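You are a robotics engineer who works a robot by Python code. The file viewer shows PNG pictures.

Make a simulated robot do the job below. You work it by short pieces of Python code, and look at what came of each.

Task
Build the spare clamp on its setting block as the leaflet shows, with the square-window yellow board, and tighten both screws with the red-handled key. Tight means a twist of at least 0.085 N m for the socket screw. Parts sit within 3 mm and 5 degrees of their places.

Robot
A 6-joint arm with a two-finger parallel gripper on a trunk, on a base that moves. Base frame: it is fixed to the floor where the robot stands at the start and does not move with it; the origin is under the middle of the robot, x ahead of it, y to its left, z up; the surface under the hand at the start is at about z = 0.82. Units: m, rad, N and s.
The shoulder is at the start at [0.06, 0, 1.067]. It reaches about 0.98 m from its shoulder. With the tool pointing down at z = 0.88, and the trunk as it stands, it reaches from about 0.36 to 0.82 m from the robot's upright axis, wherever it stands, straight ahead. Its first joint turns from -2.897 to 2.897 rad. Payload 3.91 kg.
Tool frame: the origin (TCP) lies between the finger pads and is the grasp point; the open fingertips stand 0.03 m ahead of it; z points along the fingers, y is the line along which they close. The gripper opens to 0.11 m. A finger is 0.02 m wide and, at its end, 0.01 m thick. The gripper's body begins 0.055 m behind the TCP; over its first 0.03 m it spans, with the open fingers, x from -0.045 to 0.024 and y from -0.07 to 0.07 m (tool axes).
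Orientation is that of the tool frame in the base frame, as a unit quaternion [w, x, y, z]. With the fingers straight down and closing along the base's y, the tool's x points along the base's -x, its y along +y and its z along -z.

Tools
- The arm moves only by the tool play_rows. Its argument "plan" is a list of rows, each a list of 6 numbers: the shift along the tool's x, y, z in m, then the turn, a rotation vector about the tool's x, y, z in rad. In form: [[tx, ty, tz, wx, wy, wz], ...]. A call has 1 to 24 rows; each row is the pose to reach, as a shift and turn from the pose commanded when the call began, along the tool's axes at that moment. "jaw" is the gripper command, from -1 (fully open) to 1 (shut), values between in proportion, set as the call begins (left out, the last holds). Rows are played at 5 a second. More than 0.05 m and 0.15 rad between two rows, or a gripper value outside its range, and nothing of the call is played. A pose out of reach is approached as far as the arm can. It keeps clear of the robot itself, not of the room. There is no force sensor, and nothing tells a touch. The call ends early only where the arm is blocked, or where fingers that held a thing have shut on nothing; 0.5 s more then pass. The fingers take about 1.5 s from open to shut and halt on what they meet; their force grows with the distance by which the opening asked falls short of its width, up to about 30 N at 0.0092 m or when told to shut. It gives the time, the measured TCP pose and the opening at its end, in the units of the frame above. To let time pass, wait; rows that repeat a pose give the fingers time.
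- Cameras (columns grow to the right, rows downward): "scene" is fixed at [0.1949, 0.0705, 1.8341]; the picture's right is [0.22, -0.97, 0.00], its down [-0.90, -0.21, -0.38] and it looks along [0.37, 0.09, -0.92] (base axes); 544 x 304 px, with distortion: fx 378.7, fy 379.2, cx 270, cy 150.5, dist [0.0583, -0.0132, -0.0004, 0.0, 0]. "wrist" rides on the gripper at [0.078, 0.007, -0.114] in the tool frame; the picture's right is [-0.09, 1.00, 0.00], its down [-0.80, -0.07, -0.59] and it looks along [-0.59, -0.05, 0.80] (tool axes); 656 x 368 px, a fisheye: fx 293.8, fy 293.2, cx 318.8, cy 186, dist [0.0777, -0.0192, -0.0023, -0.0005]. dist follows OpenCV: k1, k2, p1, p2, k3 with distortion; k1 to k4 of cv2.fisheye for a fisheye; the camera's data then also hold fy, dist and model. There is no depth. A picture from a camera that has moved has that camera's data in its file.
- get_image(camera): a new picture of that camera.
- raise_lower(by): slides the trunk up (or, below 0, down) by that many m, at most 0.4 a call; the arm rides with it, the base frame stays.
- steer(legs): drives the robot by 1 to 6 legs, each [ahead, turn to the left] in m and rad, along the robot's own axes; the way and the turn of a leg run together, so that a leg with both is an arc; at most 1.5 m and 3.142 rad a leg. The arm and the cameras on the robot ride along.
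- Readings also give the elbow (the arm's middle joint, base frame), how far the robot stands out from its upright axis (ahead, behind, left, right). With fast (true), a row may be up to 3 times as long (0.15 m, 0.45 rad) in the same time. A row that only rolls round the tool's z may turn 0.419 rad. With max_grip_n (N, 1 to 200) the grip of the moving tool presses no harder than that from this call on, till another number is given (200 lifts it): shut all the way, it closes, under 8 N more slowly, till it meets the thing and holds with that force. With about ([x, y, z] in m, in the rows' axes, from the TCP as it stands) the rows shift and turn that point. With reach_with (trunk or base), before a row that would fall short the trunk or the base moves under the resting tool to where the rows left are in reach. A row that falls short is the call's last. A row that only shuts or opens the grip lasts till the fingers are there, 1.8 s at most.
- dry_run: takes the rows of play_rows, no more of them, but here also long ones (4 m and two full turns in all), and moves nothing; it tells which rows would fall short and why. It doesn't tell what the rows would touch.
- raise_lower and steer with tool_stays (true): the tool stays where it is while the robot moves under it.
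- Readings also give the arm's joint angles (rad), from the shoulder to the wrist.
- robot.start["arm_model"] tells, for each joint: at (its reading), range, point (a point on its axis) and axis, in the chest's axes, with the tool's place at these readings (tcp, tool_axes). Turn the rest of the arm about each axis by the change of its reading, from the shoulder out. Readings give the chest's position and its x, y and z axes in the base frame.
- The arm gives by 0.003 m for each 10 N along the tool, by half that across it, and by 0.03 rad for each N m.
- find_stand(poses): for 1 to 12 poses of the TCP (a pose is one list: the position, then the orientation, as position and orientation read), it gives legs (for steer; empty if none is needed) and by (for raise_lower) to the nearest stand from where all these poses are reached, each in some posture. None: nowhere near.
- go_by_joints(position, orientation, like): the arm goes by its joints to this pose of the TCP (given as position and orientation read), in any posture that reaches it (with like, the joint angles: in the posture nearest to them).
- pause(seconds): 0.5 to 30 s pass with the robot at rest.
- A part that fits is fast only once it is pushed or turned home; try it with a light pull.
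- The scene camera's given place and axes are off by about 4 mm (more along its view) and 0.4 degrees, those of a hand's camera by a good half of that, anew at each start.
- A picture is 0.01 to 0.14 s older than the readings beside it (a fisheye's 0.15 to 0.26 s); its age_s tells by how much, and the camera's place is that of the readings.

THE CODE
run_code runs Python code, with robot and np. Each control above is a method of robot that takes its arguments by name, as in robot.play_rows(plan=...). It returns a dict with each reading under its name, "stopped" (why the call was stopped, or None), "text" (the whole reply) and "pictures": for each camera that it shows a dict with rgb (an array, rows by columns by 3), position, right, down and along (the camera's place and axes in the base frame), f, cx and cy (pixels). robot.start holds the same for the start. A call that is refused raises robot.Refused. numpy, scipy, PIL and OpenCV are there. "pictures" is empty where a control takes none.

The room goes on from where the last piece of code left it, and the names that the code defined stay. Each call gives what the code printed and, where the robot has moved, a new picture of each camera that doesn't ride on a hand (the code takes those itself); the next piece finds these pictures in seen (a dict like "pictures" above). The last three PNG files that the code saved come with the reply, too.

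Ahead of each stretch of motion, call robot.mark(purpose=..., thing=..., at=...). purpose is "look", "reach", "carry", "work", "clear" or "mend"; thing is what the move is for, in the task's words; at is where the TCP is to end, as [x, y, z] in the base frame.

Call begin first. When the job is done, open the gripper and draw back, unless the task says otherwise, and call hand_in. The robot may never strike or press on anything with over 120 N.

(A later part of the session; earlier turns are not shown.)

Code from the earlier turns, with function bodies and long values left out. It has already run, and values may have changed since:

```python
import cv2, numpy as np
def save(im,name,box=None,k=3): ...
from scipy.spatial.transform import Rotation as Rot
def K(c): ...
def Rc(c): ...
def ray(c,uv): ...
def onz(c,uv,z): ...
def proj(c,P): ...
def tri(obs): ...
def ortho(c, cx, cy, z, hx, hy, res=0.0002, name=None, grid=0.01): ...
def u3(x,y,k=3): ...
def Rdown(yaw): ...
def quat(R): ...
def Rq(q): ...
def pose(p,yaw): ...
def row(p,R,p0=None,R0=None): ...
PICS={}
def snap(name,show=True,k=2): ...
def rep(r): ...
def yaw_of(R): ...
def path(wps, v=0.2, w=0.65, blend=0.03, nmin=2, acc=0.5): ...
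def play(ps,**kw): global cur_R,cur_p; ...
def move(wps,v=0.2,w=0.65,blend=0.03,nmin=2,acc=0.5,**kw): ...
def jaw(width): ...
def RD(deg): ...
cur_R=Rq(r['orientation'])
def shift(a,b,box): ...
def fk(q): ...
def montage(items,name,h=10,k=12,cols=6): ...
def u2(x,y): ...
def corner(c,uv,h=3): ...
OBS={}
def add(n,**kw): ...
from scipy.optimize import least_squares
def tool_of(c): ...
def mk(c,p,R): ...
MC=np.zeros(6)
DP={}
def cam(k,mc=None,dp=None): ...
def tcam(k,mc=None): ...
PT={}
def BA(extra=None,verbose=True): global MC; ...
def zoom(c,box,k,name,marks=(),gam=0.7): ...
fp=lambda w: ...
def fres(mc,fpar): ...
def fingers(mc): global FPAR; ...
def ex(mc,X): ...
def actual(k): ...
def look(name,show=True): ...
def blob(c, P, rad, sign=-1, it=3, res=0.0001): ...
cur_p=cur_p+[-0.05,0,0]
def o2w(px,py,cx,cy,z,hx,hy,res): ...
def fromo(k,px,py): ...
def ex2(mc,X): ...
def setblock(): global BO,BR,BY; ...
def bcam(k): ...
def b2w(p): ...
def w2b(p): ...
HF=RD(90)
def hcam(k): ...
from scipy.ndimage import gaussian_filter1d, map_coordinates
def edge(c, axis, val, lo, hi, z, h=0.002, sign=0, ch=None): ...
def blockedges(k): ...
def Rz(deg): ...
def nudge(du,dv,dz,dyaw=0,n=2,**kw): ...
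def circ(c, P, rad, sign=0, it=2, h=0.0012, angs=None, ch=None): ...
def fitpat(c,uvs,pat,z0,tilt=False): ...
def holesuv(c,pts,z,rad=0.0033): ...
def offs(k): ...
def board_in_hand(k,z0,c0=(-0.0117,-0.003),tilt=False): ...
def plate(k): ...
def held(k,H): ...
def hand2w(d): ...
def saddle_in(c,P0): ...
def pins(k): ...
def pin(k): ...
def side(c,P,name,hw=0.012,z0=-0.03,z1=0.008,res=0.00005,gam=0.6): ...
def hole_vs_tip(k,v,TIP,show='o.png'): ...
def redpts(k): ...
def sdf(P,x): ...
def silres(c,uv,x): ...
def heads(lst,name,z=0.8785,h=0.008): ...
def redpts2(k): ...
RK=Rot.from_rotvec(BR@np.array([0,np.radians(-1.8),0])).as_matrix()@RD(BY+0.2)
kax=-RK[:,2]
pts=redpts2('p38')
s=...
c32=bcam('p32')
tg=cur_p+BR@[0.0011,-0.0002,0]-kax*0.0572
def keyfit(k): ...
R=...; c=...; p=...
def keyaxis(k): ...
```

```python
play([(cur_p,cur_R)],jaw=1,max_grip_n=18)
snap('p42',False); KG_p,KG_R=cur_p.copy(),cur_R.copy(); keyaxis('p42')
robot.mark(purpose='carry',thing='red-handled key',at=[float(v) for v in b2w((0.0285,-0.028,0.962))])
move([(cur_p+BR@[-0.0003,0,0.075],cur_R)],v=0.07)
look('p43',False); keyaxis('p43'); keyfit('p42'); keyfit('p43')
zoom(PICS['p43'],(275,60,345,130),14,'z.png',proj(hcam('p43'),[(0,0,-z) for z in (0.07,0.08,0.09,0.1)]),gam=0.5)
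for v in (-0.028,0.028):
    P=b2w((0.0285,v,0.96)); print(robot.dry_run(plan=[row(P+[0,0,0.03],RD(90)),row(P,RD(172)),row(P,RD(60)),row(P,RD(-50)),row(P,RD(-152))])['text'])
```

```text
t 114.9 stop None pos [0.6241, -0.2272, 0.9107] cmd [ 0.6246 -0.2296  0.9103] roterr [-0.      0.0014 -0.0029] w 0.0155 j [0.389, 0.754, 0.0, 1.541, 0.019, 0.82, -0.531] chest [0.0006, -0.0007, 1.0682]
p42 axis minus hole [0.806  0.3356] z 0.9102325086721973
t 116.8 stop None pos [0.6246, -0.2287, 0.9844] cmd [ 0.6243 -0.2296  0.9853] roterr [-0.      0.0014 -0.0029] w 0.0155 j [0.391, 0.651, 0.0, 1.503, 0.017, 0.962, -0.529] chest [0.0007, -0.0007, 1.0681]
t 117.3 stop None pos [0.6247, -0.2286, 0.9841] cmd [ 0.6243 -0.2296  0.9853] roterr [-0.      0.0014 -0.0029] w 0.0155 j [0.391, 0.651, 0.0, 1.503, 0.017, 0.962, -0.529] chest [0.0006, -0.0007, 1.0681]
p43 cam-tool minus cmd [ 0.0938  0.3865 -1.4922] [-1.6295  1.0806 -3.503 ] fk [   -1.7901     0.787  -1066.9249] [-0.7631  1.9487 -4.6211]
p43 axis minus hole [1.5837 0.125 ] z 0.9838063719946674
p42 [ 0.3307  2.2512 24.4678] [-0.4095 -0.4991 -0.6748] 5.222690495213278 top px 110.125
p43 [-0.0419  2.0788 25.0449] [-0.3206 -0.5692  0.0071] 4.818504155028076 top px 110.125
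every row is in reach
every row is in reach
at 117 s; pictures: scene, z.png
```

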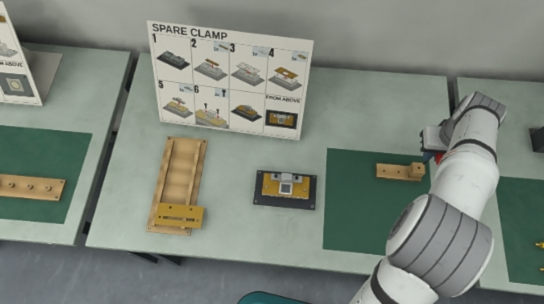

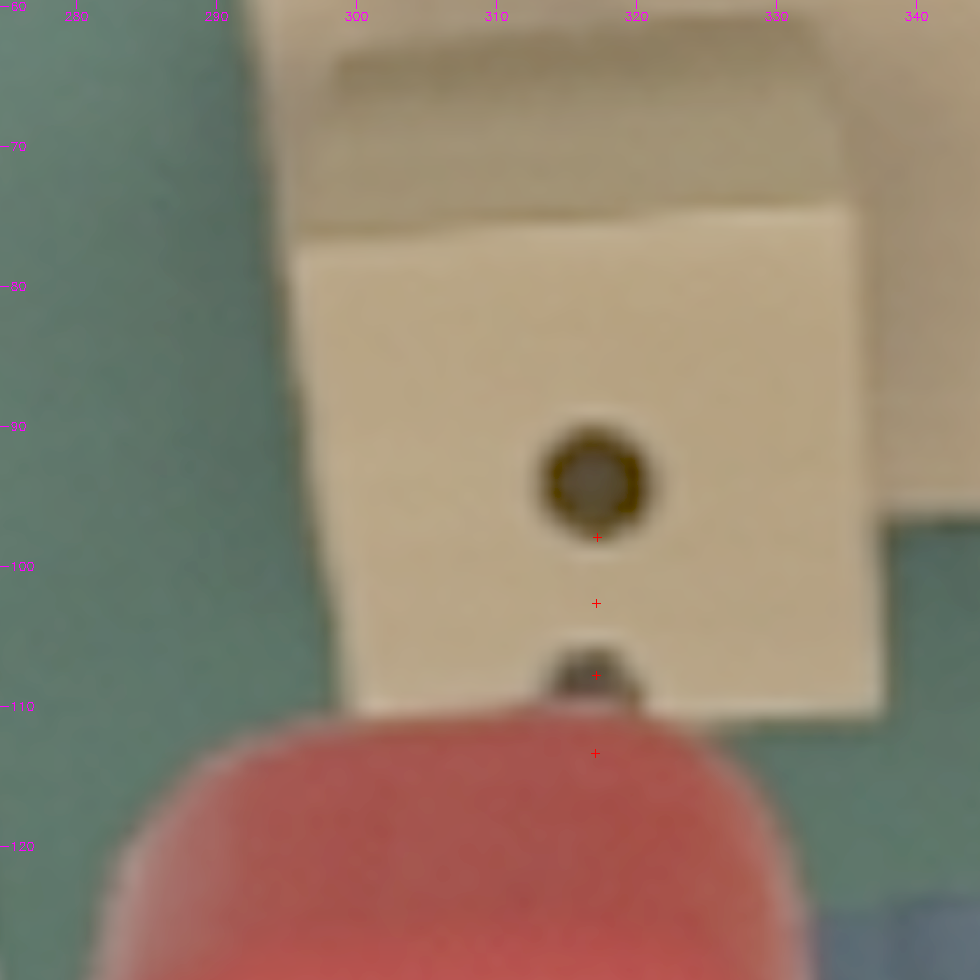

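```python
KT=np.array([0.00025,0,-0.0775])
tg=b2w((0.0285,-0.0277,0.967))-[0.0018,0.001,0]
move([((0.575,-0.07,0.995),RD(80)),(tg+[0,0,0.024],RD(155)),(tg,RD(160))],v=0.15,w=0.72,blend=0.02)
look('p44')
def keyview(k,v,zh=0.879,name='z.png'):
    c=bcam(k); p,R=actual(k); t=w2b(p+R@HF.T@KT); print(k,'tip',t*1000,'yaw',np.degrees(yaw_of(R)))
    zoom(PICS[k],(290,75,345,125),16,name,proj(hcam(k),[KT,KT+[0,0,zh-t[2]]]),gam=0.5); return t
keyview('p44',-0.028)
ortho(bcam('p44'),0.012,0,0.869,0.04,0.07,0.0001,'o.png',0.005);
```

```text
t 122.2 stop None pos [0.528, 0.084, 0.9666] cmd [0.5257 0.0817 0.967 ] roterr [-0.0039  0.0007 -0.0026] w 0.0155 j [-0.18, 0.412, 0.0, 1.983, -0.005, 0.747, -2.606] chest [0.0006, -0.0007, 1.0682]
t 122.7 stop None pos [0.5279, 0.0839, 0.9667] cmd [0.5257 0.0817 0.967 ] roterr [-0.0043 -0.0013 -0.0049] w 0.0155 j [-0.18, 0.412, 0.0, 1.983, -0.005, 0.747, -2.604] chest [0.0006, -0.0006, 1.0681]
p44 cam-tool minus cmd [1.0129 1.3592 1.1404] [-3.2065  0.6532 -4.8348] fk [    0.4737     2.4137 -1066.3503] [-3.3428 -0.3709 -4.9861]
p44 tip [ 27.7992 -27.2605 890.64  ] yaw 159.7230295584563
at 123 s; pictures: scene, p44.png, z.png, o.png
```

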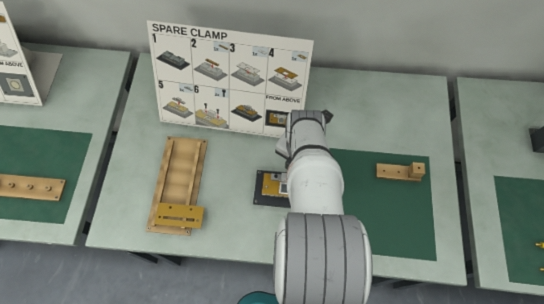

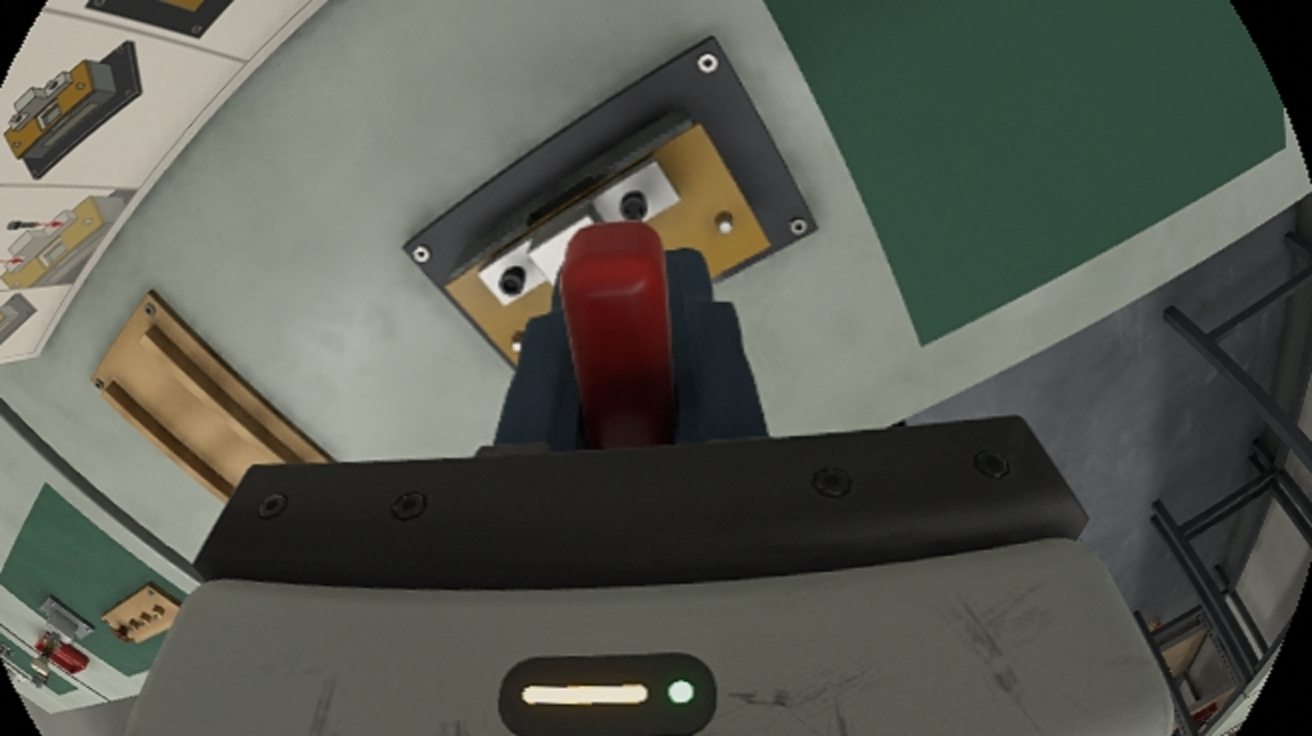

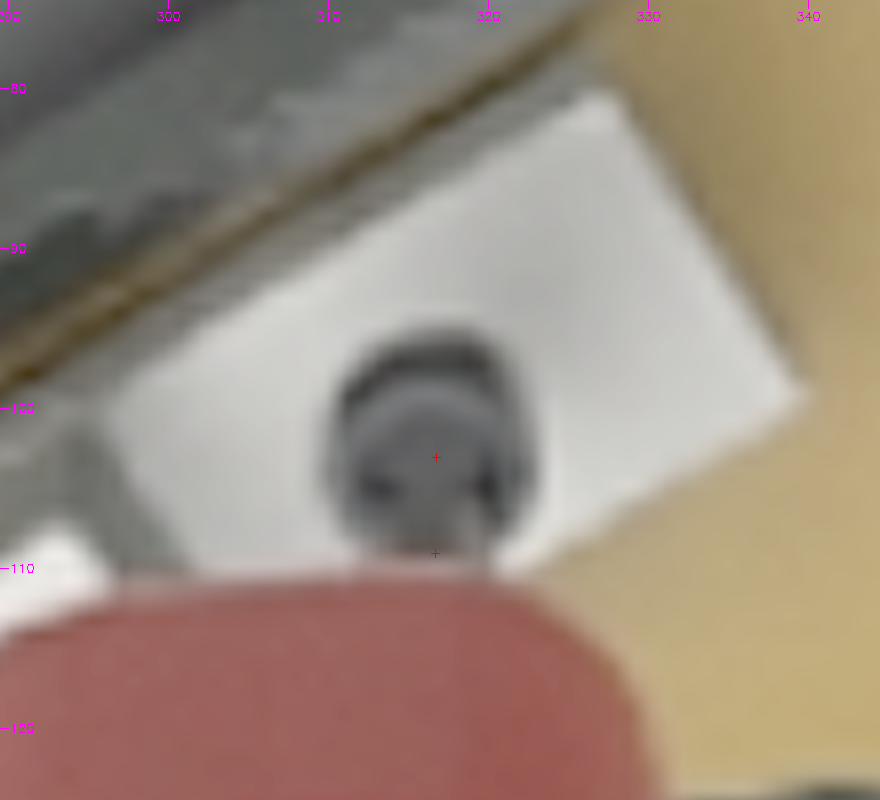

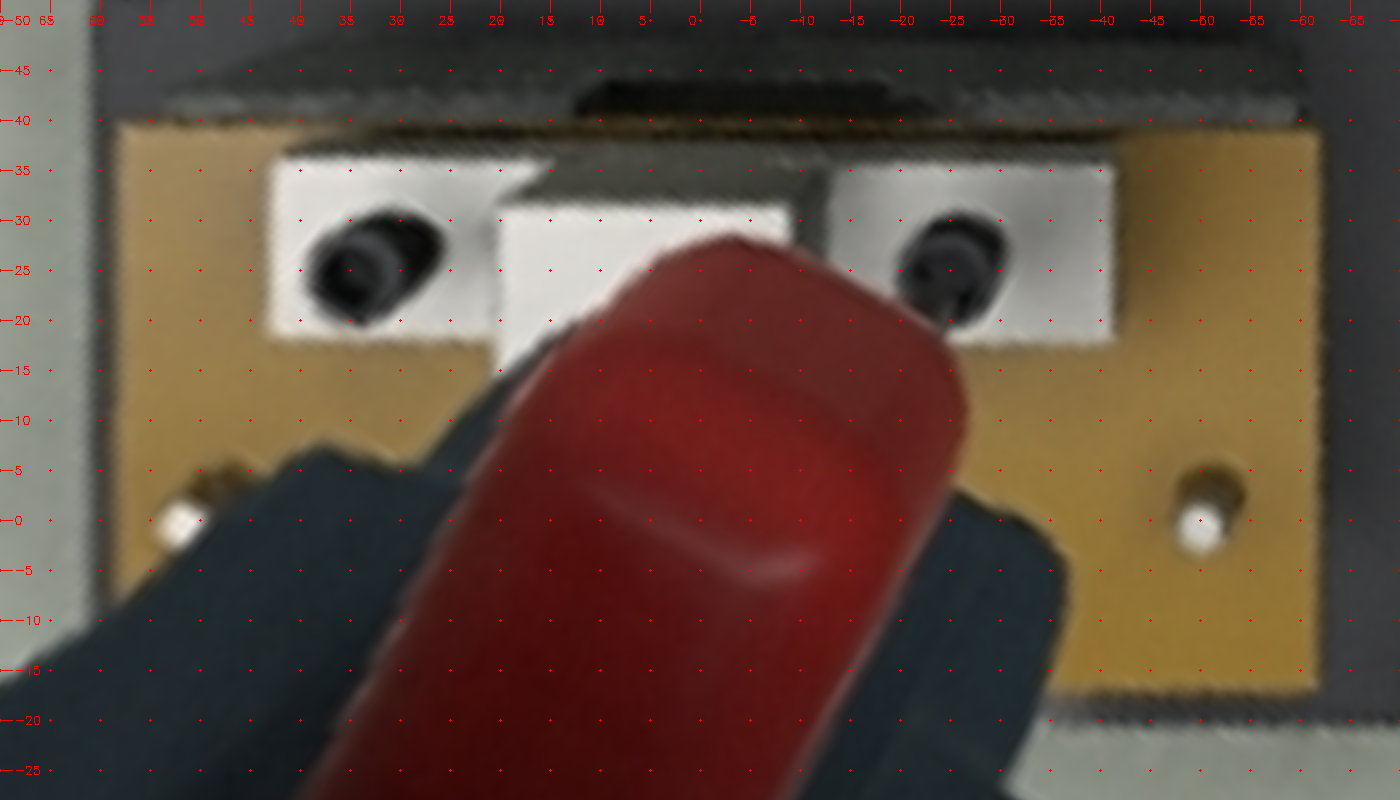

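```python
from scipy.ndimage import gaussian_filter
PT['bs4']=PT['bs2']+PT['bs3']-PT['bs1']
def ncc_feat(c,P,kind):
    res=0.0002; h=0.0052 if kind=='bs' else 0.003; sr=0.003
    n=int(round(h/res)); r=np.hypot(*np.meshgrid(np.arange(-n,n+1),np.arange(-n,n+1)))*res
    T=((r>0.0018)&(r<0.0038)) if kind=='bs' else (r<0.002)
    T=gaussian_filter(T.astype(np.float32),2.5); H=(n+15+.5)*res
    im=ortho(c,P[0]-res/2,P[1]-res/2,P[2],H+1e-9,H+1e-9,res).astype(np.float32); im=im.min(2)
    m=cv2.matchTemplate(im,T,cv2.TM_CCOEFF_NORMED); i,j=np.unravel_index(m.argmax(),m.shape)
    if min(i,j)<1 or i>m.shape[0]-2 or j>m.shape[1]-2: return None,0
    di=0.5*(m[i-1,j]-m[i+1,j])/(m[i-1,j]-2*m[i,j]+m[i+1,j]); dj=0.5*(m[i,j-1]-m[i,j+1])/(m[i,j-1]-2*m[i,j]+m[i,j+1])
    return proj(c,P+[-(i+di-15)*res,-(j+dj-15)*res,0])[0],m[i,j]
FN=['bs1','bs2','bs3','bs4','pin1','pin2']
def detect(k):
    out={}
    for n in FN:
        uv,sc=ncc_feat(cam(k),PT[n],n[:2] if n[0]=='b' else 'pin')
        if sc>(0.85 if n[0]=='b' else 0.88) and uv[1]>5: out[n]=uv
    return out
for k in ('p6','p7','p10','p16','p20','p22','p24','p28','p30','p33','p34','p35','p37','p44'):
    d=detect(k); print(k,list(d))
    if len(d)>=2:
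        for n,uv in d.items(): OBS.setdefault(n,{})[k]=uv
add('matC',p38=(1073,261),p44=(922,347)); add('matA',p44=(1286,148)); add('rack1',p38=(860,204)); add('bs3',p38=(1174,103))
MC_old=MC.copy(); PT_old=dict(PT)
BA(ex2,verbose=False)
for n in FN: print(n,w2b(PT[n])*1000,round(max(np.abs(proj(cam(k),PT[n])[0]-uv).max() for k,uv in OBS[n].items()),2))
```

```text
p6 ['bs1', 'bs2', 'bs3']
p7 ['bs2', 'pin1']
p10 ['bs2', 'pin1']
p16 ['bs2', 'bs4']
p20 ['bs2', 'bs3', 'pin1', 'pin2']
p22 ['bs2', 'pin1']
p24 ['bs3', 'pin1']
p28 ['bs2', 'pin2']
p30 ['bs2', 'bs4', 'pin1']
p33 ['bs1', 'bs2', 'bs3', 'pin1']
p34 ['bs1', 'bs2', 'bs3', 'pin1']
p35 ['bs1', 'bs3', 'pin1']
p37 ['bs1', 'bs3', 'bs4', 'pin1', 'pin2']
p44 ['bs1', 'bs3', 'bs4', 'pin1', 'pin2']
mount [-3.3785  0.8129  3.5107 -0.1049 -3.2312  1.2244] sd [0.366  0.2074 1.1287 0.9943 1.2482 1.0928] cost 2492.425256632875 202
bs1 [-33.2183 -76.4422 830.9827] 0.5
bs2 [-32.7411  78.061  830.8038] 0.49
bs3 [ 51.1737 -76.6882 831.0031] 0.65
bs4 [ 51.7375  78.245  830.3034] 0.44
pin1 [ -0.2278 -50.2901 866.9886] 0.3
pin2 [  0.08    52.2579 866.9498] 0.38
at 123 s; pictures: none, as the robot has not moved
```

```python
del OBS['matC']['p44']
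BA(ex2,verbose=False)
for n in OBS: print(n,np.round(w2b(PT[n])*1000,2),round(max(np.abs(proj(cam(k),PT[n])[0]-uv).max() for k,uv in OBS[n].items()),2))
print(np.round(DP['p44']*1000,2),FPAR)
```

```text
mount [-3.2816  0.7938  3.5372 -0.281  -3.873   1.3134] sd [0.3627 0.2027 1.1276 0.9556 1.2276 1.0816] cost 76.60012245834578 200
matA [-140.96 -398.22  821.36] 0.42
matB [ 147.56 -399.26  821.33] 0.18
matC [ 148.22 -110.09  821.25] 0.22
sad1 [-140.01 -125.78  828.84] 0.13
sad2 [-119.3   -73.74  828.86] 0.45
bs1 [-33.18 -76.4  831.22] 0.49
bs2 [-32.7   77.95 831.06] 0.45
bs3 [ 51.11 -76.65 831.24] 0.68
scr1 [  88.07 -269.7   847.99] 0.23
scr2 [  88.08 -309.52  848.15] 0.21
st1 [ 315.5  -282.28  829.66] 0.16
st2 [ 322.23 -227.04  829.64] 0.1
rack1 [ 108.11 -249.84  833.76] 0.49
rack2 [  68.37 -249.81  833.72] 0.28
cA [-14.79 -59.41 856.28] 0.09
cB [-14.42  16.22 856.26] 0.17
pin1 [ -0.18 -50.38 867.47] 0.26
pin2 [  0.13  51.9  867.46] 0.15
cC [ 19.63 -42.39 856.3 ] 0.14
bs4 [ 51.51  77.24 831.69] 0.27
[ 0.89 -0.38 -1.1   0.91 -0.73  1.17] [0.001  0.0097 0.0291]
at 123 s; pictures: none, as the robot has not moved
```

```python
def locate(k,verbose=True):
    DP[k]=np.zeros(6); d=detect(k)
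    if d:
        P=np.array([PT[n] for n in d]); uv=np.array(list(d.values())); zr=PICS[k]['last']['position'][2]-tool_of(PICS[k])[0][2]
        s=least_squares(lambda dp:np.r_[((proj(cam(k,None,dp),P)-uv)/0.2).ravel(),dp/np.r_[.0008,.0008,.0007,[.001]*3],(dp[2]-zr)/0.0005],np.zeros(6),x_scale=1e-3,loss='soft_l1'); DP[k]=s.x
        if verbose: print(k,list(d),'dp',np.round(s.x*1000,1),'res',np.round(np.abs(s.fun[:-7]).max()*0.2,2))
KT=onz(hcam('p43'),(316.7,109.1),-0.0775); print('KT',KT*1000)
def head_outline(k,P,angs):
    c=bcam(k); a=np.radians(angs); t=np.arange(0.003,0.0095,0.00004); T,A=np.meshgrid(t,a,indexing='ij')
    Q=np.stack([P[0]+T*np.cos(A),P[1]+T*np.sin(A),np.full_like(T,P[2])],-1); uv=proj(c,Q.reshape(-1,3))
    pr=map_coordinates(c['rgb'][...,1].astype(float),[uv[:,1],uv[:,0]],order=3).reshape(T.shape); d=gaussian_filter1d(pr,5,axis=0,order=1,mode='nearest'); i=d.argmax(0); st=d.max(0)
    return uv.reshape(*T.shape,2)[i,np.arange(len(a))][st>0.5*np.percentile(st,75)]
def head_res(k,uv,x,R=0.0049,H=0.0056):
    c=bcam(k); A=onz(c,uv,x[2]-0.0003)[:,:2]-x[:2]; B=onz(c,uv,x[2]-H)[:,:2]-x[:2]; d=B-A; s=np.clip(-(A*d).sum(1)/(d*d).sum(1),0,1)
    return (np.linalg.norm(A+s[:,None]*d,axis=1)-R)*1e4
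def fit_head(ks,v,z0=0.879):
    x=np.array([0.0285,v,z0,0.0049])
    for it in range(2):
        uv={k:head_outline(k,x,np.arange(0,360,8)) for k in ks}
        s=least_squares(lambda x:np.concatenate([head_res(k,uv[k],x,x[3]) for k in ks]+[[(x[2]-z0)*(300 if len(ks)>1 else 1e5)]]),x,x_scale=1e-3,loss='cauchy',f_scale=1.5); x=s.x
    print('head',ks,np.round(x*1000,2),round(np.median(np.abs(s.fun))/10,2)); return x
fit_head(['p37','p44'],-0.028); fit_head(['p30','p37','p44'],0.028); fit_head(['p44'],-0.028)
keyview('p44',-0.028);
```

```text
KT [  0.2433  -0.1309 -77.5   ]
head ['p37', 'p44'] [ 28.53 -27.36 878.87   4.84] 0.11
head ['p30', 'p37', 'p44'] [ 28.73  28.82 878.75   4.86] 0.16
head ['p44'] [ 28.59 -27.43 879.     4.8 ] 0.1
p44 tip [ 28.8128 -27.7552 889.5416] yaw 159.79001234539533
at 123 s; pictures: z.png
```

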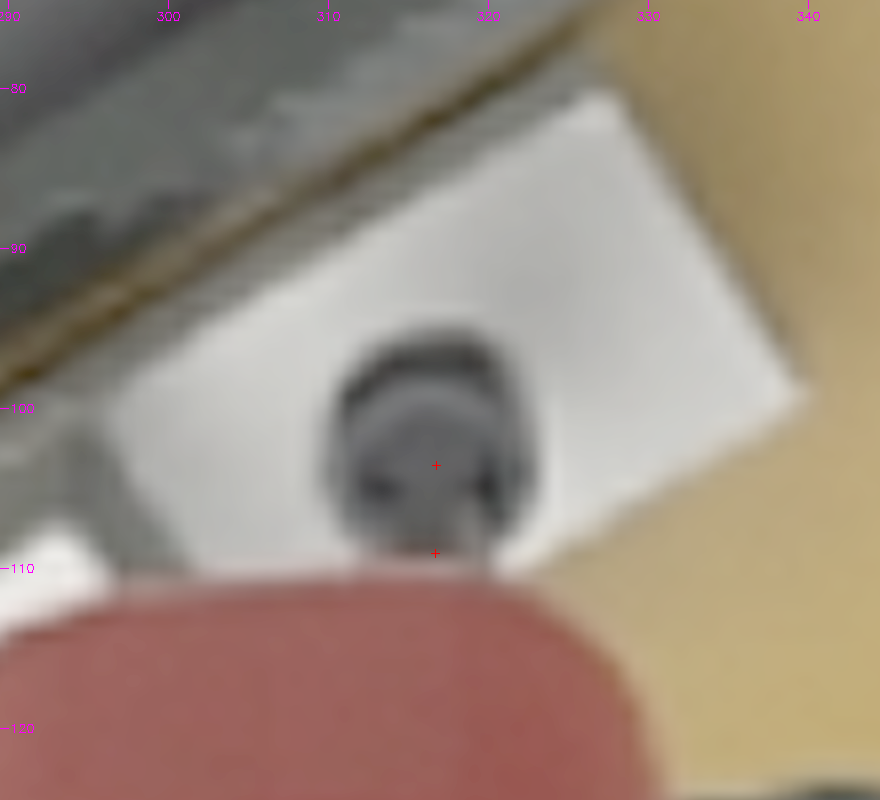

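```python
nudge(-0.25,0.35,-9.3,n=3)
look('p45',False); locate('p45'); keyview('p45',-0.028);
```

```text
t 123.7 stop None pos [0.5278, 0.0839, 0.9573] cmd [0.5254 0.082  0.9577] roterr [-0.0043 -0.0013 -0.0049] w 0.0155 j [-0.18, 0.429, 0.0, 1.988, -0.005, 0.723, -2.604] chest [0.0005, -0.0007, 1.0682]
t 124.2 stop None pos [0.5279, 0.0839, 0.9574] cmd [0.5254 0.082  0.9577] roterr [-0.0043 -0.0013 -0.0049] w 0.0155 j [-0.18, 0.429, 0.0, 1.988, -0.005, 0.723, -2.604] chest [0.0006, -0.0006, 1.0681]
p45 cam-tool minus cmd [ 2.4787  2.4147 -1.2843] [-2.3234 -0.1072 -4.4119] fk [    1.6271     2.2728 -1066.4917] [-2.8942 -2.3217 -4.912 ]
p45 ['bs1', 'bs3', 'bs4', 'pin1', 'pin2'] dp [ 0.  -1.5  0.3 -0.5 -0.1  0.4] res 0.29
p45 tip [ 29.1673 -27.6268 879.2538] yaw 159.7712986189587
at 124 s; pictures: scene, z.png
```

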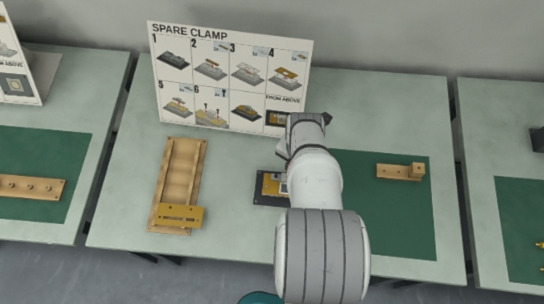

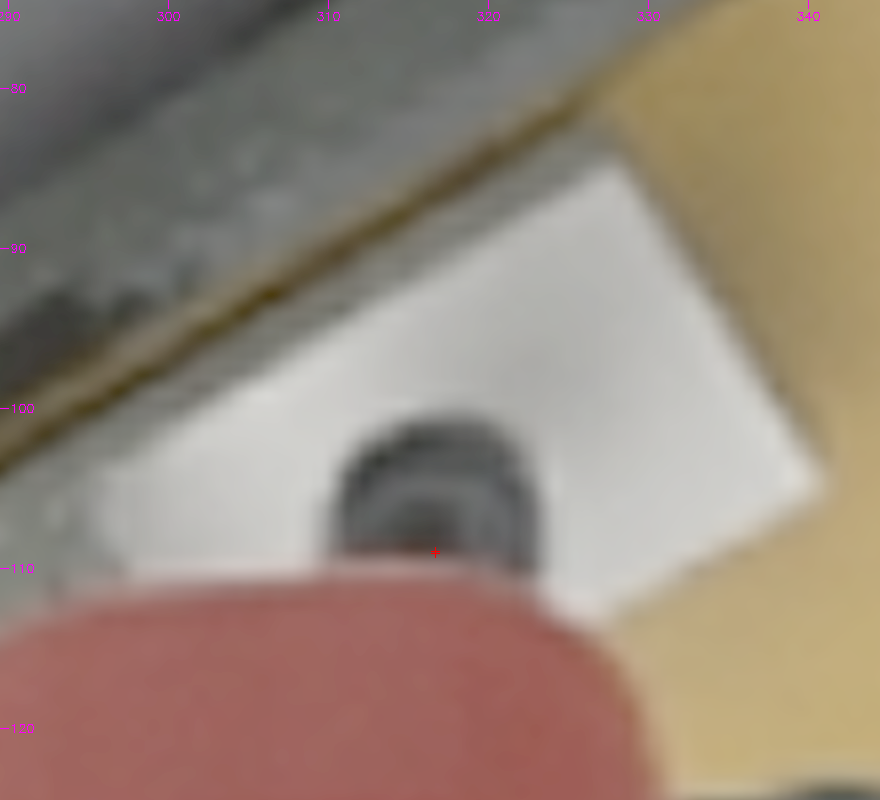

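```python
robot.mark(purpose='work',thing='near socket screw, with the red-handled key',at=[float(v) for v in b2w((0.0285,-0.0275,0.949))])
p0=cur_p+BR@np.array([-0.0006,0.0002,0]); R0=cur_R
play([(p0-[0,0,d],R0) for d in (0.0,0.001,0.0022,0.0035)])
look('p46',False); locate('p46'); keyview('p46',-0.028);
def handle_top(k):
    im=PICS[k]['rgb'].astype(float); r=im[...,0]-im[...,1]
    col=gaussian_filter1d(map_coordinates(r[:,298:310].mean(1),[np.arange(100,125,0.05)],order=3),10,order=1); return round(100+col.argmax()*0.05,2)
print([handle_top(k) for k in ('p43','p44','p45','p46')])
```

```text
t 125.2 stop None pos [0.5261, 0.0838, 0.9542] cmd [0.5248 0.0822 0.9542] roterr [-0.0063 -0.0009 -0.0049] w 0.0155 j [-0.182, 0.433, 0.0, 1.995, -0.007, 0.714, -2.602] chest [0.0007, -0.0006, 1.0681]
t 125.7 stop None pos [0.5262, 0.0838, 0.9542] cmd [0.5248 0.0822 0.9542] roterr [-0.0043 -0.0013 -0.0049] w 0.0155 j [-0.18, 0.433, 0.0, 1.995, -0.007, 0.714, -2.602] chest [0.0006, -0.0007, 1.0681]
p46 cam-tool minus cmd [0.947  1.0942 0.2573] [-3.4625 -0.4038 -4.8376] fk [    0.5172     1.5709 -1066.7912] [-4.5108 -0.5932 -5.3687]
p46 ['bs1', 'bs3', 'bs4', 'pin1', 'pin2'] dp [ 0.7  0.1 -0.7 -0.4 -0.2  0.2] res 0.42
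p46 tip [ 27.754  -27.0438 876.2966] yaw 159.73687498981528
[np.float64(111.15), np.float64(110.8), np.float64(110.9), np.float64(110.8)]
at 126 s; pictures: scene, z.png
```

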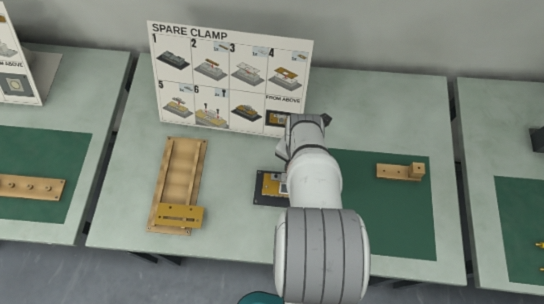

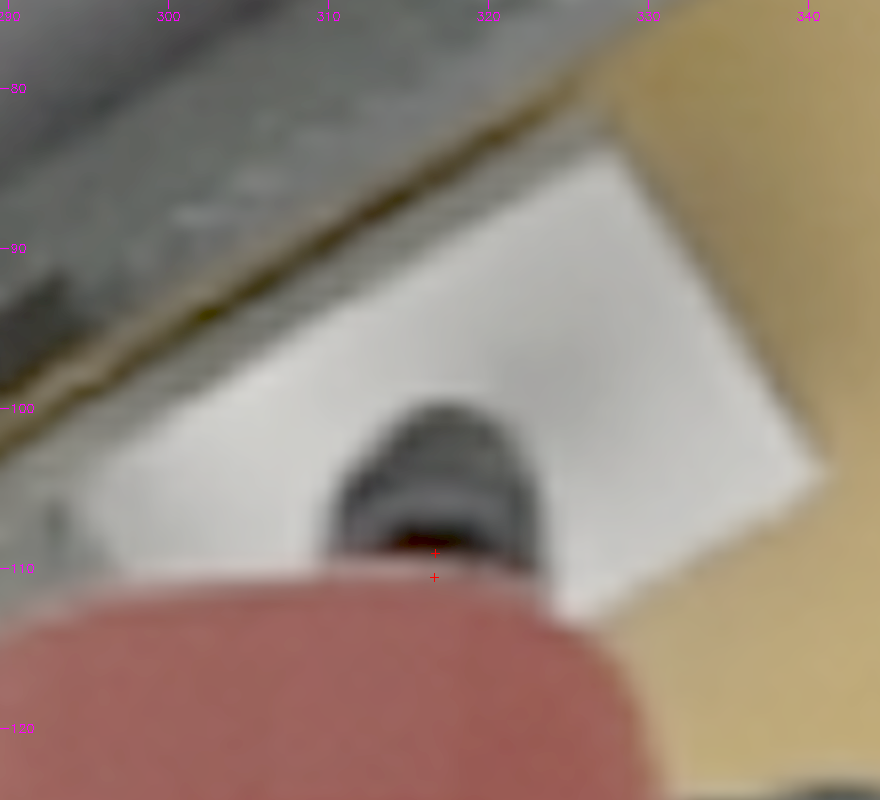

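```python
CY=160.0
def turn(to,step=0.35,**kw):
    global CY
    d=np.radians(to-CY); n=max(1,int(np.ceil(abs(d)/step))+(1 if abs(d)>0.6 else 0))
    w=np.ones(n)
    if n>2: w[0]=w[-1]=0.5
    s=np.cumsum(w)/w.sum(); global cur_R
    r=robot.play_rows(plan=[[0,0,0,0,0,float(-d*x)] for x in s],**kw); cur_R=cur_R@Rot.from_rotvec([0,0,-d]).as_matrix(); CY=to; rep(r)
    if r['stopped']: print(r['text'])
    pf,Rf=fk(r['joint angles']); lag=Rot.from_matrix(Rf@cur_R.T).as_rotvec()[2]*1000
    print('   yaw',to,'lag mrad',round(lag,1),'fk off',np.round((pf-cur_p)*1000+[0,0,1066.5],1),'w',r['gripper_width']); return lag,r
nudge(0.5,-0.2,-2.5,n=2)
turn(40,0.25)
look('p47',False); locate('p47'); keyview('p47',-0.028); print(handle_top('p47'))
ortho(bcam('p47'),0.012,0,0.869,0.04,0.07,0.0001,'o.png',0.005);
```

```text
t 126.3 stop None pos [0.5262, 0.0838, 0.9541] cmd [0.5253 0.082  0.9517] roterr [-0.0043 -0.0013 -0.0049] w 0.0155 j [-0.18, 0.435, 0.0, 1.995, -0.005, 0.714, -2.602] chest [0.0002, -0.0007, 1.0683]
t 128.9 stop None pos [0.5265, 0.0835, 0.9538] cmd [0.5253 0.082  0.9517] roterr [-0.0039  0.005  -0.004 ] w 0.0155 j [-0.18, 0.436, 0.0, 1.993, -0.007, 0.716, -0.51] chest [0.0003, -0.0007, 1.0682]
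   yaw 40 lag mrad -3.0 fk off [0.1 1.8 1.3] w 0.0155
t 129.4 stop None pos [0.5265, 0.0836, 0.9538] cmd [0.5253 0.082  0.9517] roterr [-0.0039  0.005  -0.0066] w 0.0155 j [-0.18, 0.436, 0.0, 1.991, -0.007, 0.717, -0.51] chest [0.0003, -0.0007, 1.0682]
p47 cam-tool minus cmd [1.6409 2.3946 0.2554] [-5.892   1.3058 -4.9232] fk [    0.8403     1.8789 -1064.6275] [-4.8877  1.3765 -2.9826]
p47 ['bs2', 'bs3', 'pin1', 'pin2'] dp [ 0.3 -0.7  1.4  0.1 -0.1  0.3] res 0.18
p47 tip [ 28.2951 -27.3686 875.907 ] yaw 39.737129128965734
110.9
at 129 s; pictures: scene, z.png, o.png
```

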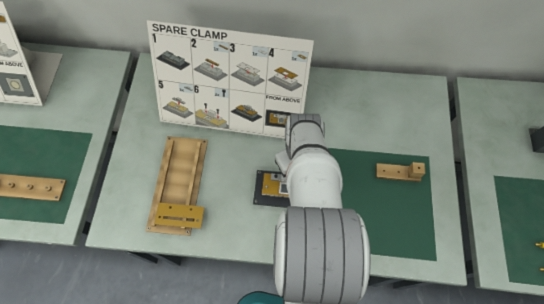

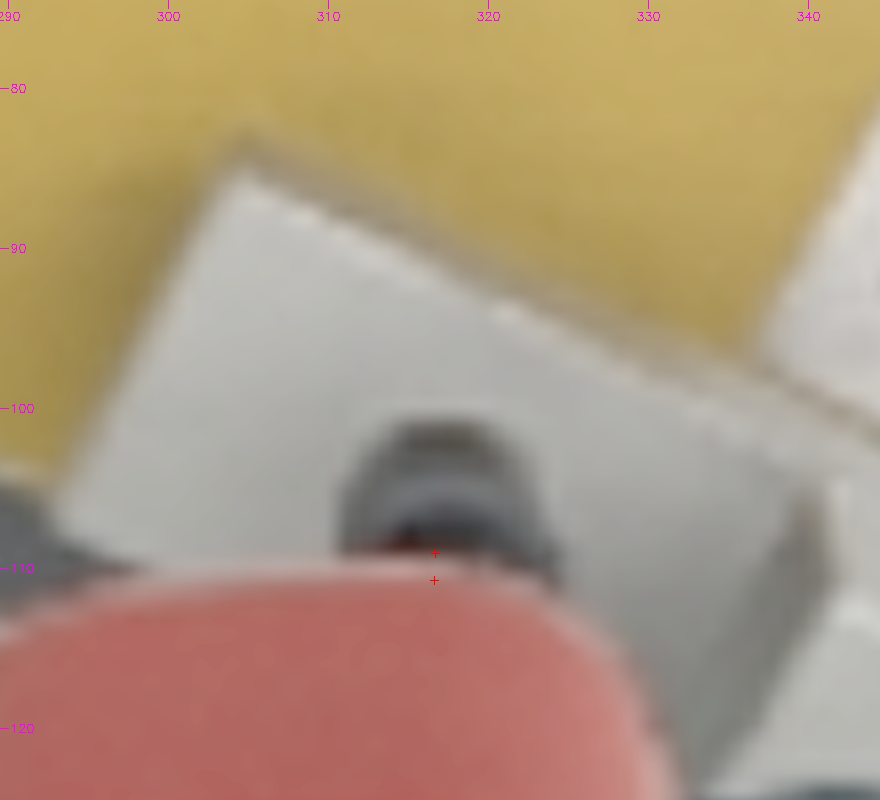

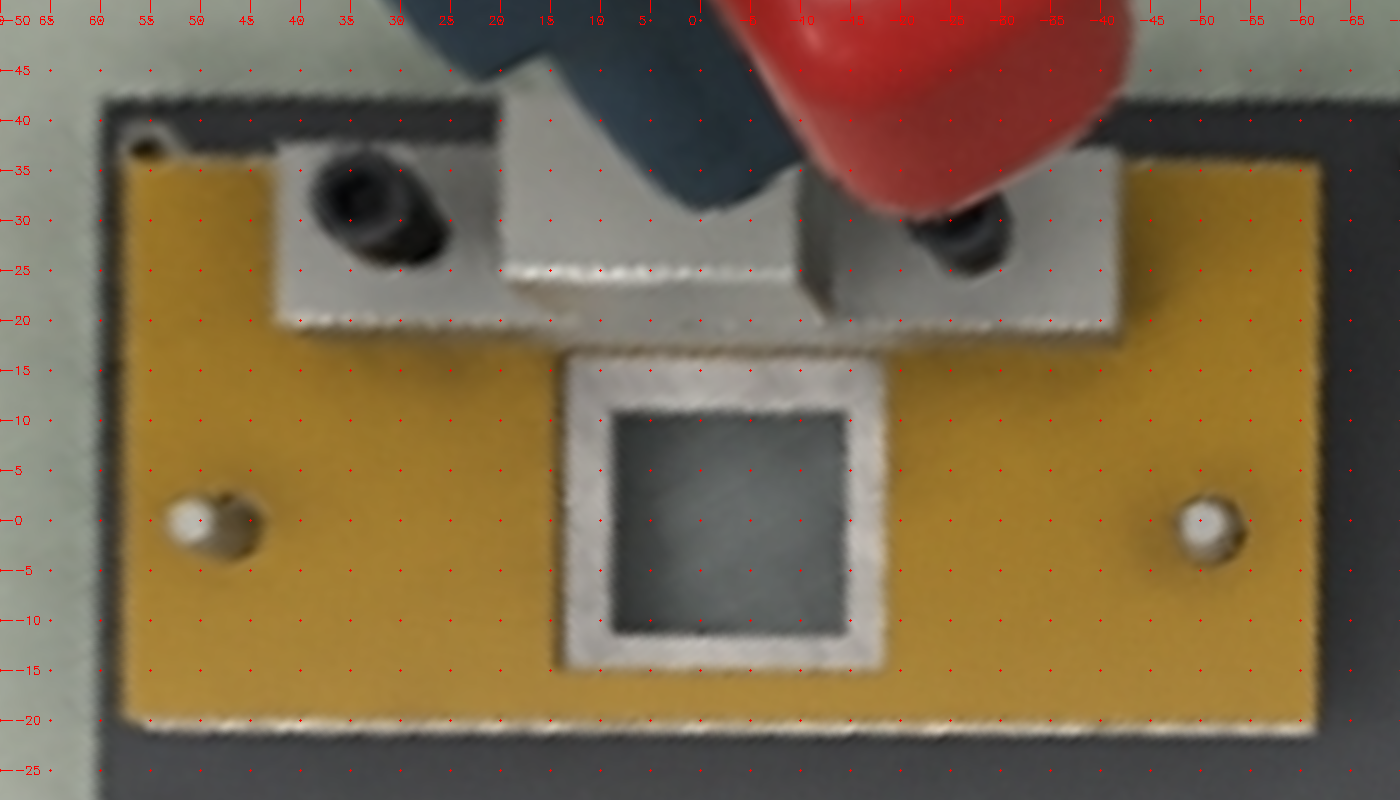

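```python
turn(-150)
look('p48',False); locate('p48'); keyview('p48',-0.028); print(handle_top('p48'))
ortho(bcam('p48'),0.012,0,0.869,0.04,0.07,0.0001,'o.png',0.005);
```

```text
t 131.9 stop None pos [0.5269, 0.0846, 0.9528] cmd [0.5253 0.082  0.9517] roterr [-0.0025  0.0014 -0.0118] w 0.0155 j [-0.178, 0.436, 0.0, 1.993, -0.003, 0.712, 2.806] chest [0.0003, -0.0007, 1.0682]
   yaw -150 lag mrad -7.9 fk off [1.1 1.5 1.3] w 0.0155
t 132.4 stop None pos [0.5269, 0.0846, 0.9528] cmd [0.5253 0.082  0.9517] roterr [-0.0025  0.0014 -0.0118] w 0.0155 j [-0.18, 0.436, 0.0, 1.993, -0.003, 0.712, 2.808] chest [0.0003, -0.0007, 1.0682]
p48 cam-tool minus cmd [2.6179 0.9313 1.8539] [-2.0947 -0.2119 -7.0479] fk [    0.8823     2.4229 -1065.1715] [-1.7497 -1.0927 -7.8688]
p48 ['bs2', 'bs3', 'bs4', 'pin2'] dp [-0.8 -0.2 -0.8 -0.4 -0.1 -0.4] res 0.35
p48 tip [ 28.1449 -27.5086 875.2179] yaw -150.42838232149992
110.85
at 132 s; pictures: scene, z.png, o.png
```

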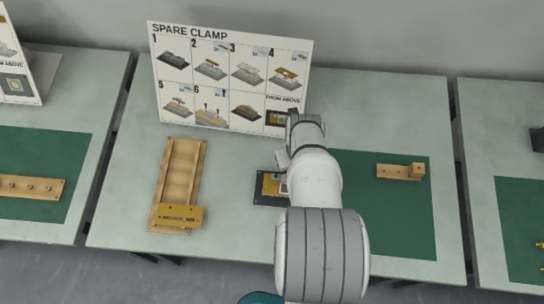

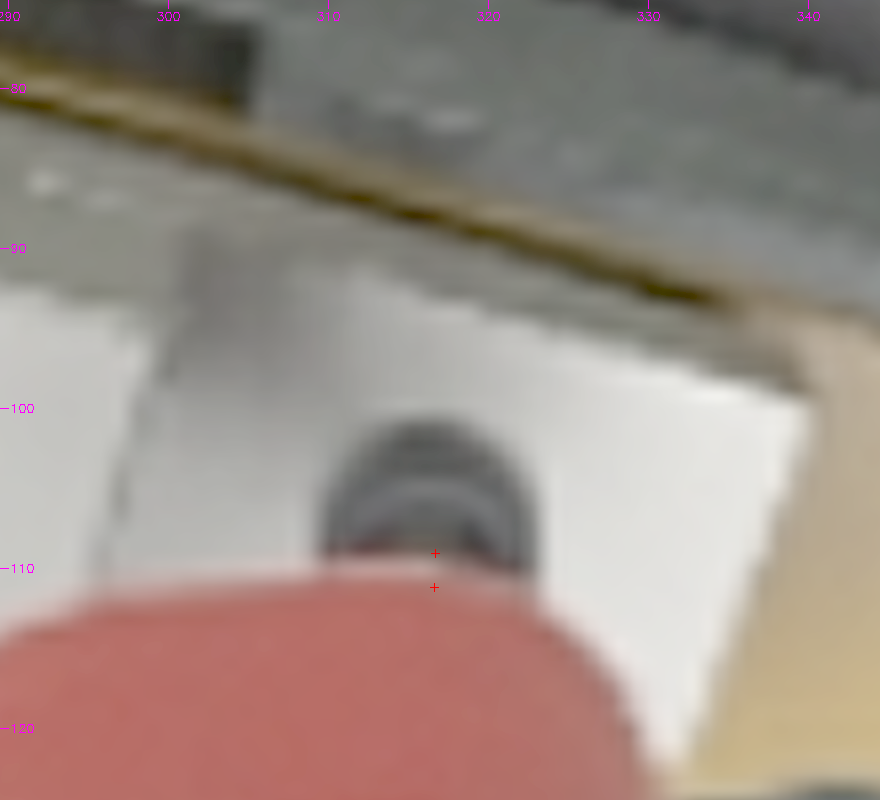

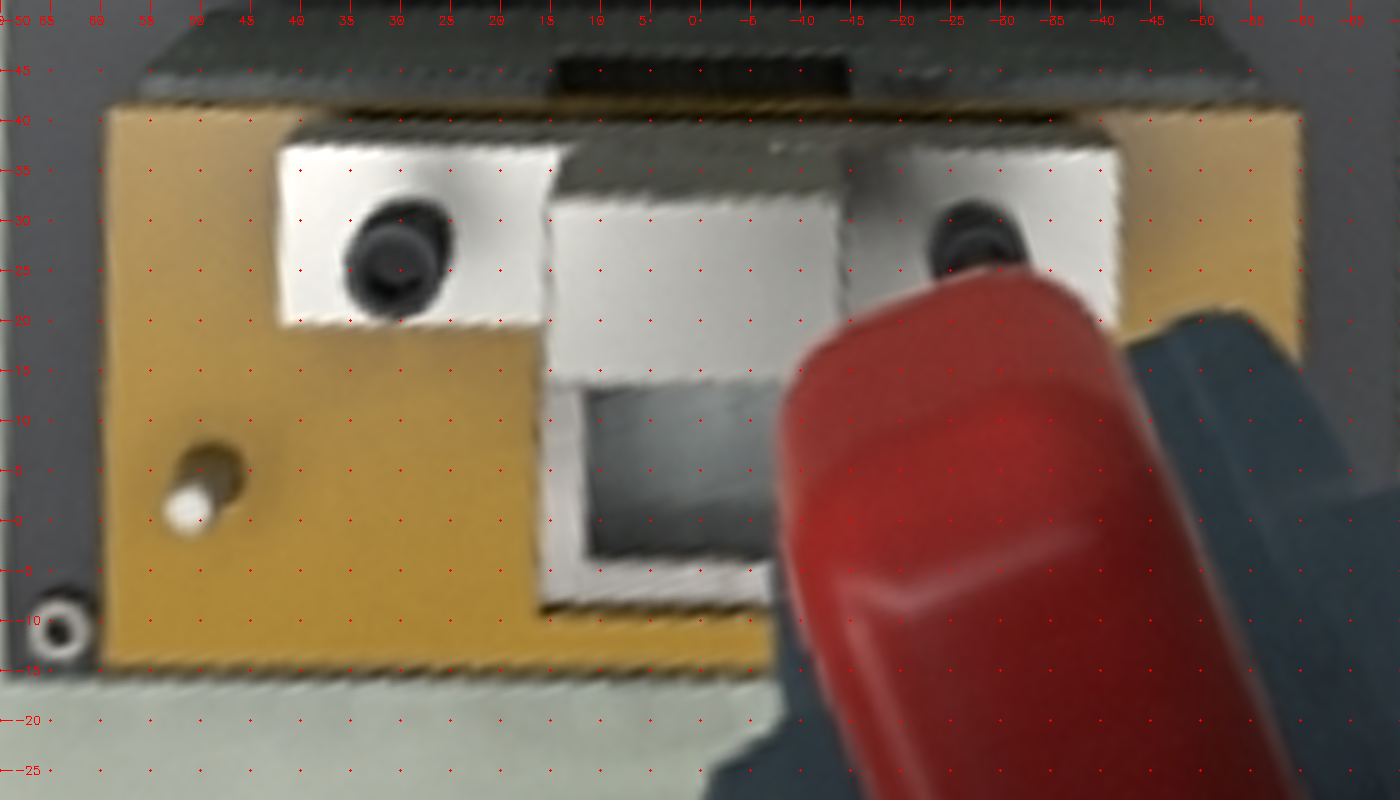

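```python
def lift_rewind(dz,to,back=7):
    global CY
    p0=cur_p.copy(); play([(p0+[0,0,dz*0.35/1000],RD(CY+back)),(p0+[0,0,dz/1000],RD(CY+back))]); CY+=back
    turn(to,0.41)
lift_rewind(6.3,158)
look('p49',False); locate('p49'); keyview('p49',-0.028,0.8778); print(handle_top('p49'))
def head_near(k,v,z):
    # near half of the head's outline only
    c=bcam(k); x=np.array([0.0283,v,z]); d=c['position']-x; a0=np.degrees(np.arctan2(d[1],d[0]))
    uv=head_outline(k,x,a0+np.arange(-80,81,5)); uv=uv[uv[:,1]<108]
    s=least_squares(lambda q:head_res(k,uv,np.r_[q,z],0.00485),x[:2],x_scale=1e-3,loss='cauchy',f_scale=1.5); print(k,'head at',s.x*1000,'for z',z); return s.x
head_near('p45',-0.0275,0.8788); head_near('p47',-0.0275,0.8785); head_near('p48',-0.0275,0.8778); head_near('p49',-0.0275,0.8778);
```

```text
t 133.0 stop None pos [0.5256, 0.0833, 0.9575] cmd [0.5253 0.082  0.958 ] roterr [-0.0038 -0.0013 -0.0048] w 0.0155 j [-0.18, 0.428, 0.0, 1.99, -0.005, 0.724, 2.684] chest [0.0004, -0.0007, 1.0681]
t 136.3 stop None pos [0.527, 0.085, 0.9564] cmd [0.5253 0.082  0.958 ] roterr [-0.0004 -0.002  -0.0065] w 0.0155 j [-0.178, 0.426, 0.0, 1.993, -0.002, 0.721, -2.573] chest [0.0006, -0.0006, 1.0681]
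   yaw 158 lag mrad -5.3 fk off [ 0.3  1.5 -0.2] w 0.0155
t 136.8 stop None pos [0.5269, 0.0849, 0.9563] cmd [0.5253 0.082  0.958 ] roterr [-0.0004 -0.002  -0.0065] w 0.0155 j [-0.178, 0.426, 0.0, 1.993, -0.002, 0.721, -2.571] chest [0.0006, -0.0007, 1.0681]
p49 cam-tool minus cmd [ 1.2763  1.5967 -1.1563] [-0.6221 -3.3802 -7.7591] fk [    0.2952     1.4777 -1066.739 ] [-0.9419 -1.9554 -7.2509]
p49 ['bs1', 'bs3', 'bs4', 'pin1'] dp [-0.2 -0.6 -0.2 -0.2  0.   0.7] res 0.23
p49 tip [ 27.9057 -27.1745 879.1724] yaw 157.59699092767926
111.0
p45 head at [ 28.4015 -27.2904] for z 0.8788
p47 head at [ 27.9224 -26.9576] for z 0.8785
p48 head at [ 28.2122 -27.2136] for z 0.8778
p49 head at [ 28.0225 -27.2515] for z 0.8778
at 137 s; pictures: scene, z.png
```

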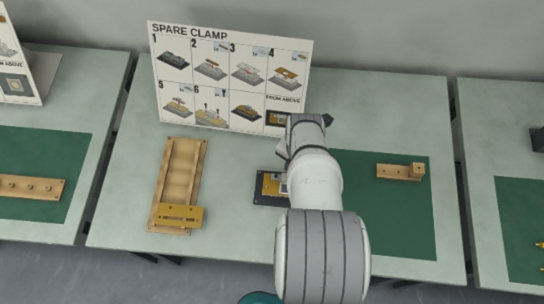

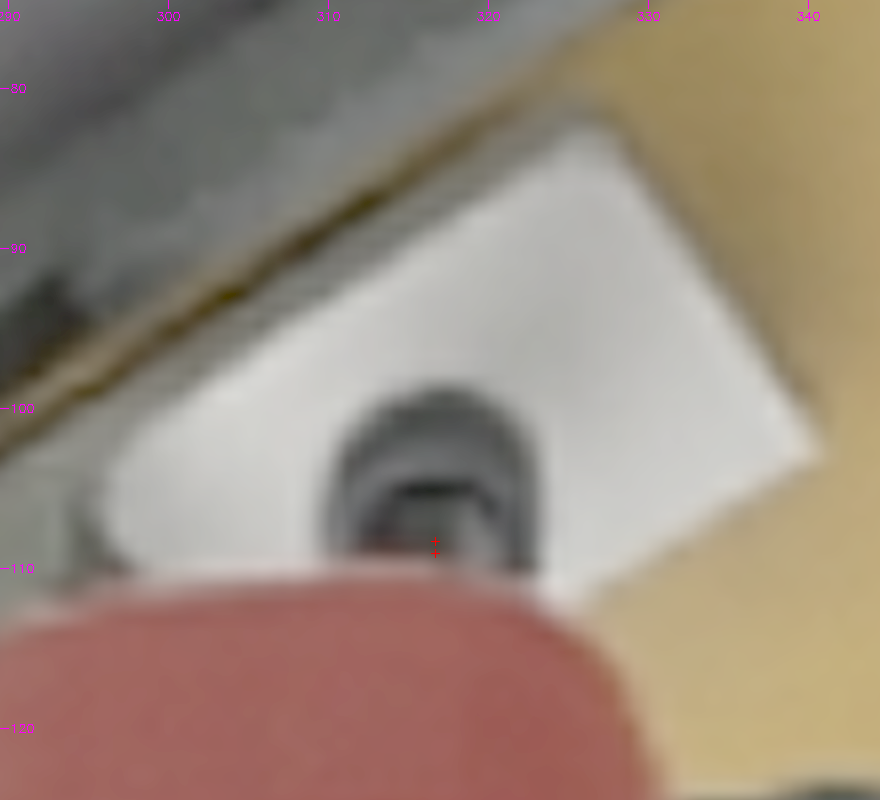

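```python
def seat(z):
    p0=cur_p.copy(); d=z-p0[2]; r=play([(p0+[0,0,d*s],cur_R) for s in (0.35,0.7,1.0)]); return r['position'][2]
z=seat(0.9508)
if z<0.9537:
    turn(5); turn(-150)
look('p50',False); locate('p50'); keyview('p50',-0.028,0.877); print(handle_top('p50')); head_near('p50',-0.0275,0.877);
```

```text
t 137.6 stop None pos [0.527, 0.0835, 0.9519] cmd [0.5253 0.082  0.9508] roterr [-0.0004 -0.002  -0.0065] w 0.0155 j [-0.178, 0.436, 0.0, 1.995, -0.002, 0.71, -2.571] chest [0.0001, -0.0007, 1.0683]
t 139.8 stop None pos [0.5271, 0.0834, 0.9514] cmd [0.5253 0.082  0.9508] roterr [ 0.0001 -0.002  -0.0012] w 0.0155 j [-0.178, 0.436, 0.0, 1.997, -0.002, 0.709, 0.094] chest [0.0004, -0.0006, 1.0681]
   yaw 5 lag mrad -1.9 fk off [-0.2  1.4  1.1] w 0.0155
t 141.9 stop None pos [0.526, 0.0839, 0.9519] cmd [0.5253 0.082  0.9508] roterr [-0.001   0.0039 -0.006 ] w 0.0155 j [-0.178, 0.438, 0.0, 1.993, 0.0, 0.714, 2.801] chest [0.0004, -0.0008, 1.0682]
   yaw -150 lag mrad -5.1 fk off [0.4 1.8 1.3] w 0.0155
t 142.4 stop None pos [0.526, 0.0838, 0.9519] cmd [0.5253 0.082  0.9508] roterr [ 0.0014  0.0024 -0.006 ] w 0.0155 j [-0.178, 0.438, 0.0, 1.993, 0.002, 0.714, 2.798] chest [0.0003, -0.0007, 1.0682]
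p50 cam-tool minus cmd [0.5154 1.1195 1.232 ] [ 3.3384  3.3949 -3.8049] fk [    0.3032     2.0371 -1065.2182] [ 0.7478  3.4358 -3.6532]
p50 ['bs2', 'bs3', 'bs4', 'pin2'] dp [ 1.4 -0.6 -0.4 -0.4 -0.3  0.1] res 0.47
p50 tip [ 28.0041 -27.2998 874.0839] yaw -150.21245159466085
110.95
p50 head at [ 28.3702 -27.4862] for z 0.877
at 142 s; pictures: scene, z.png
```

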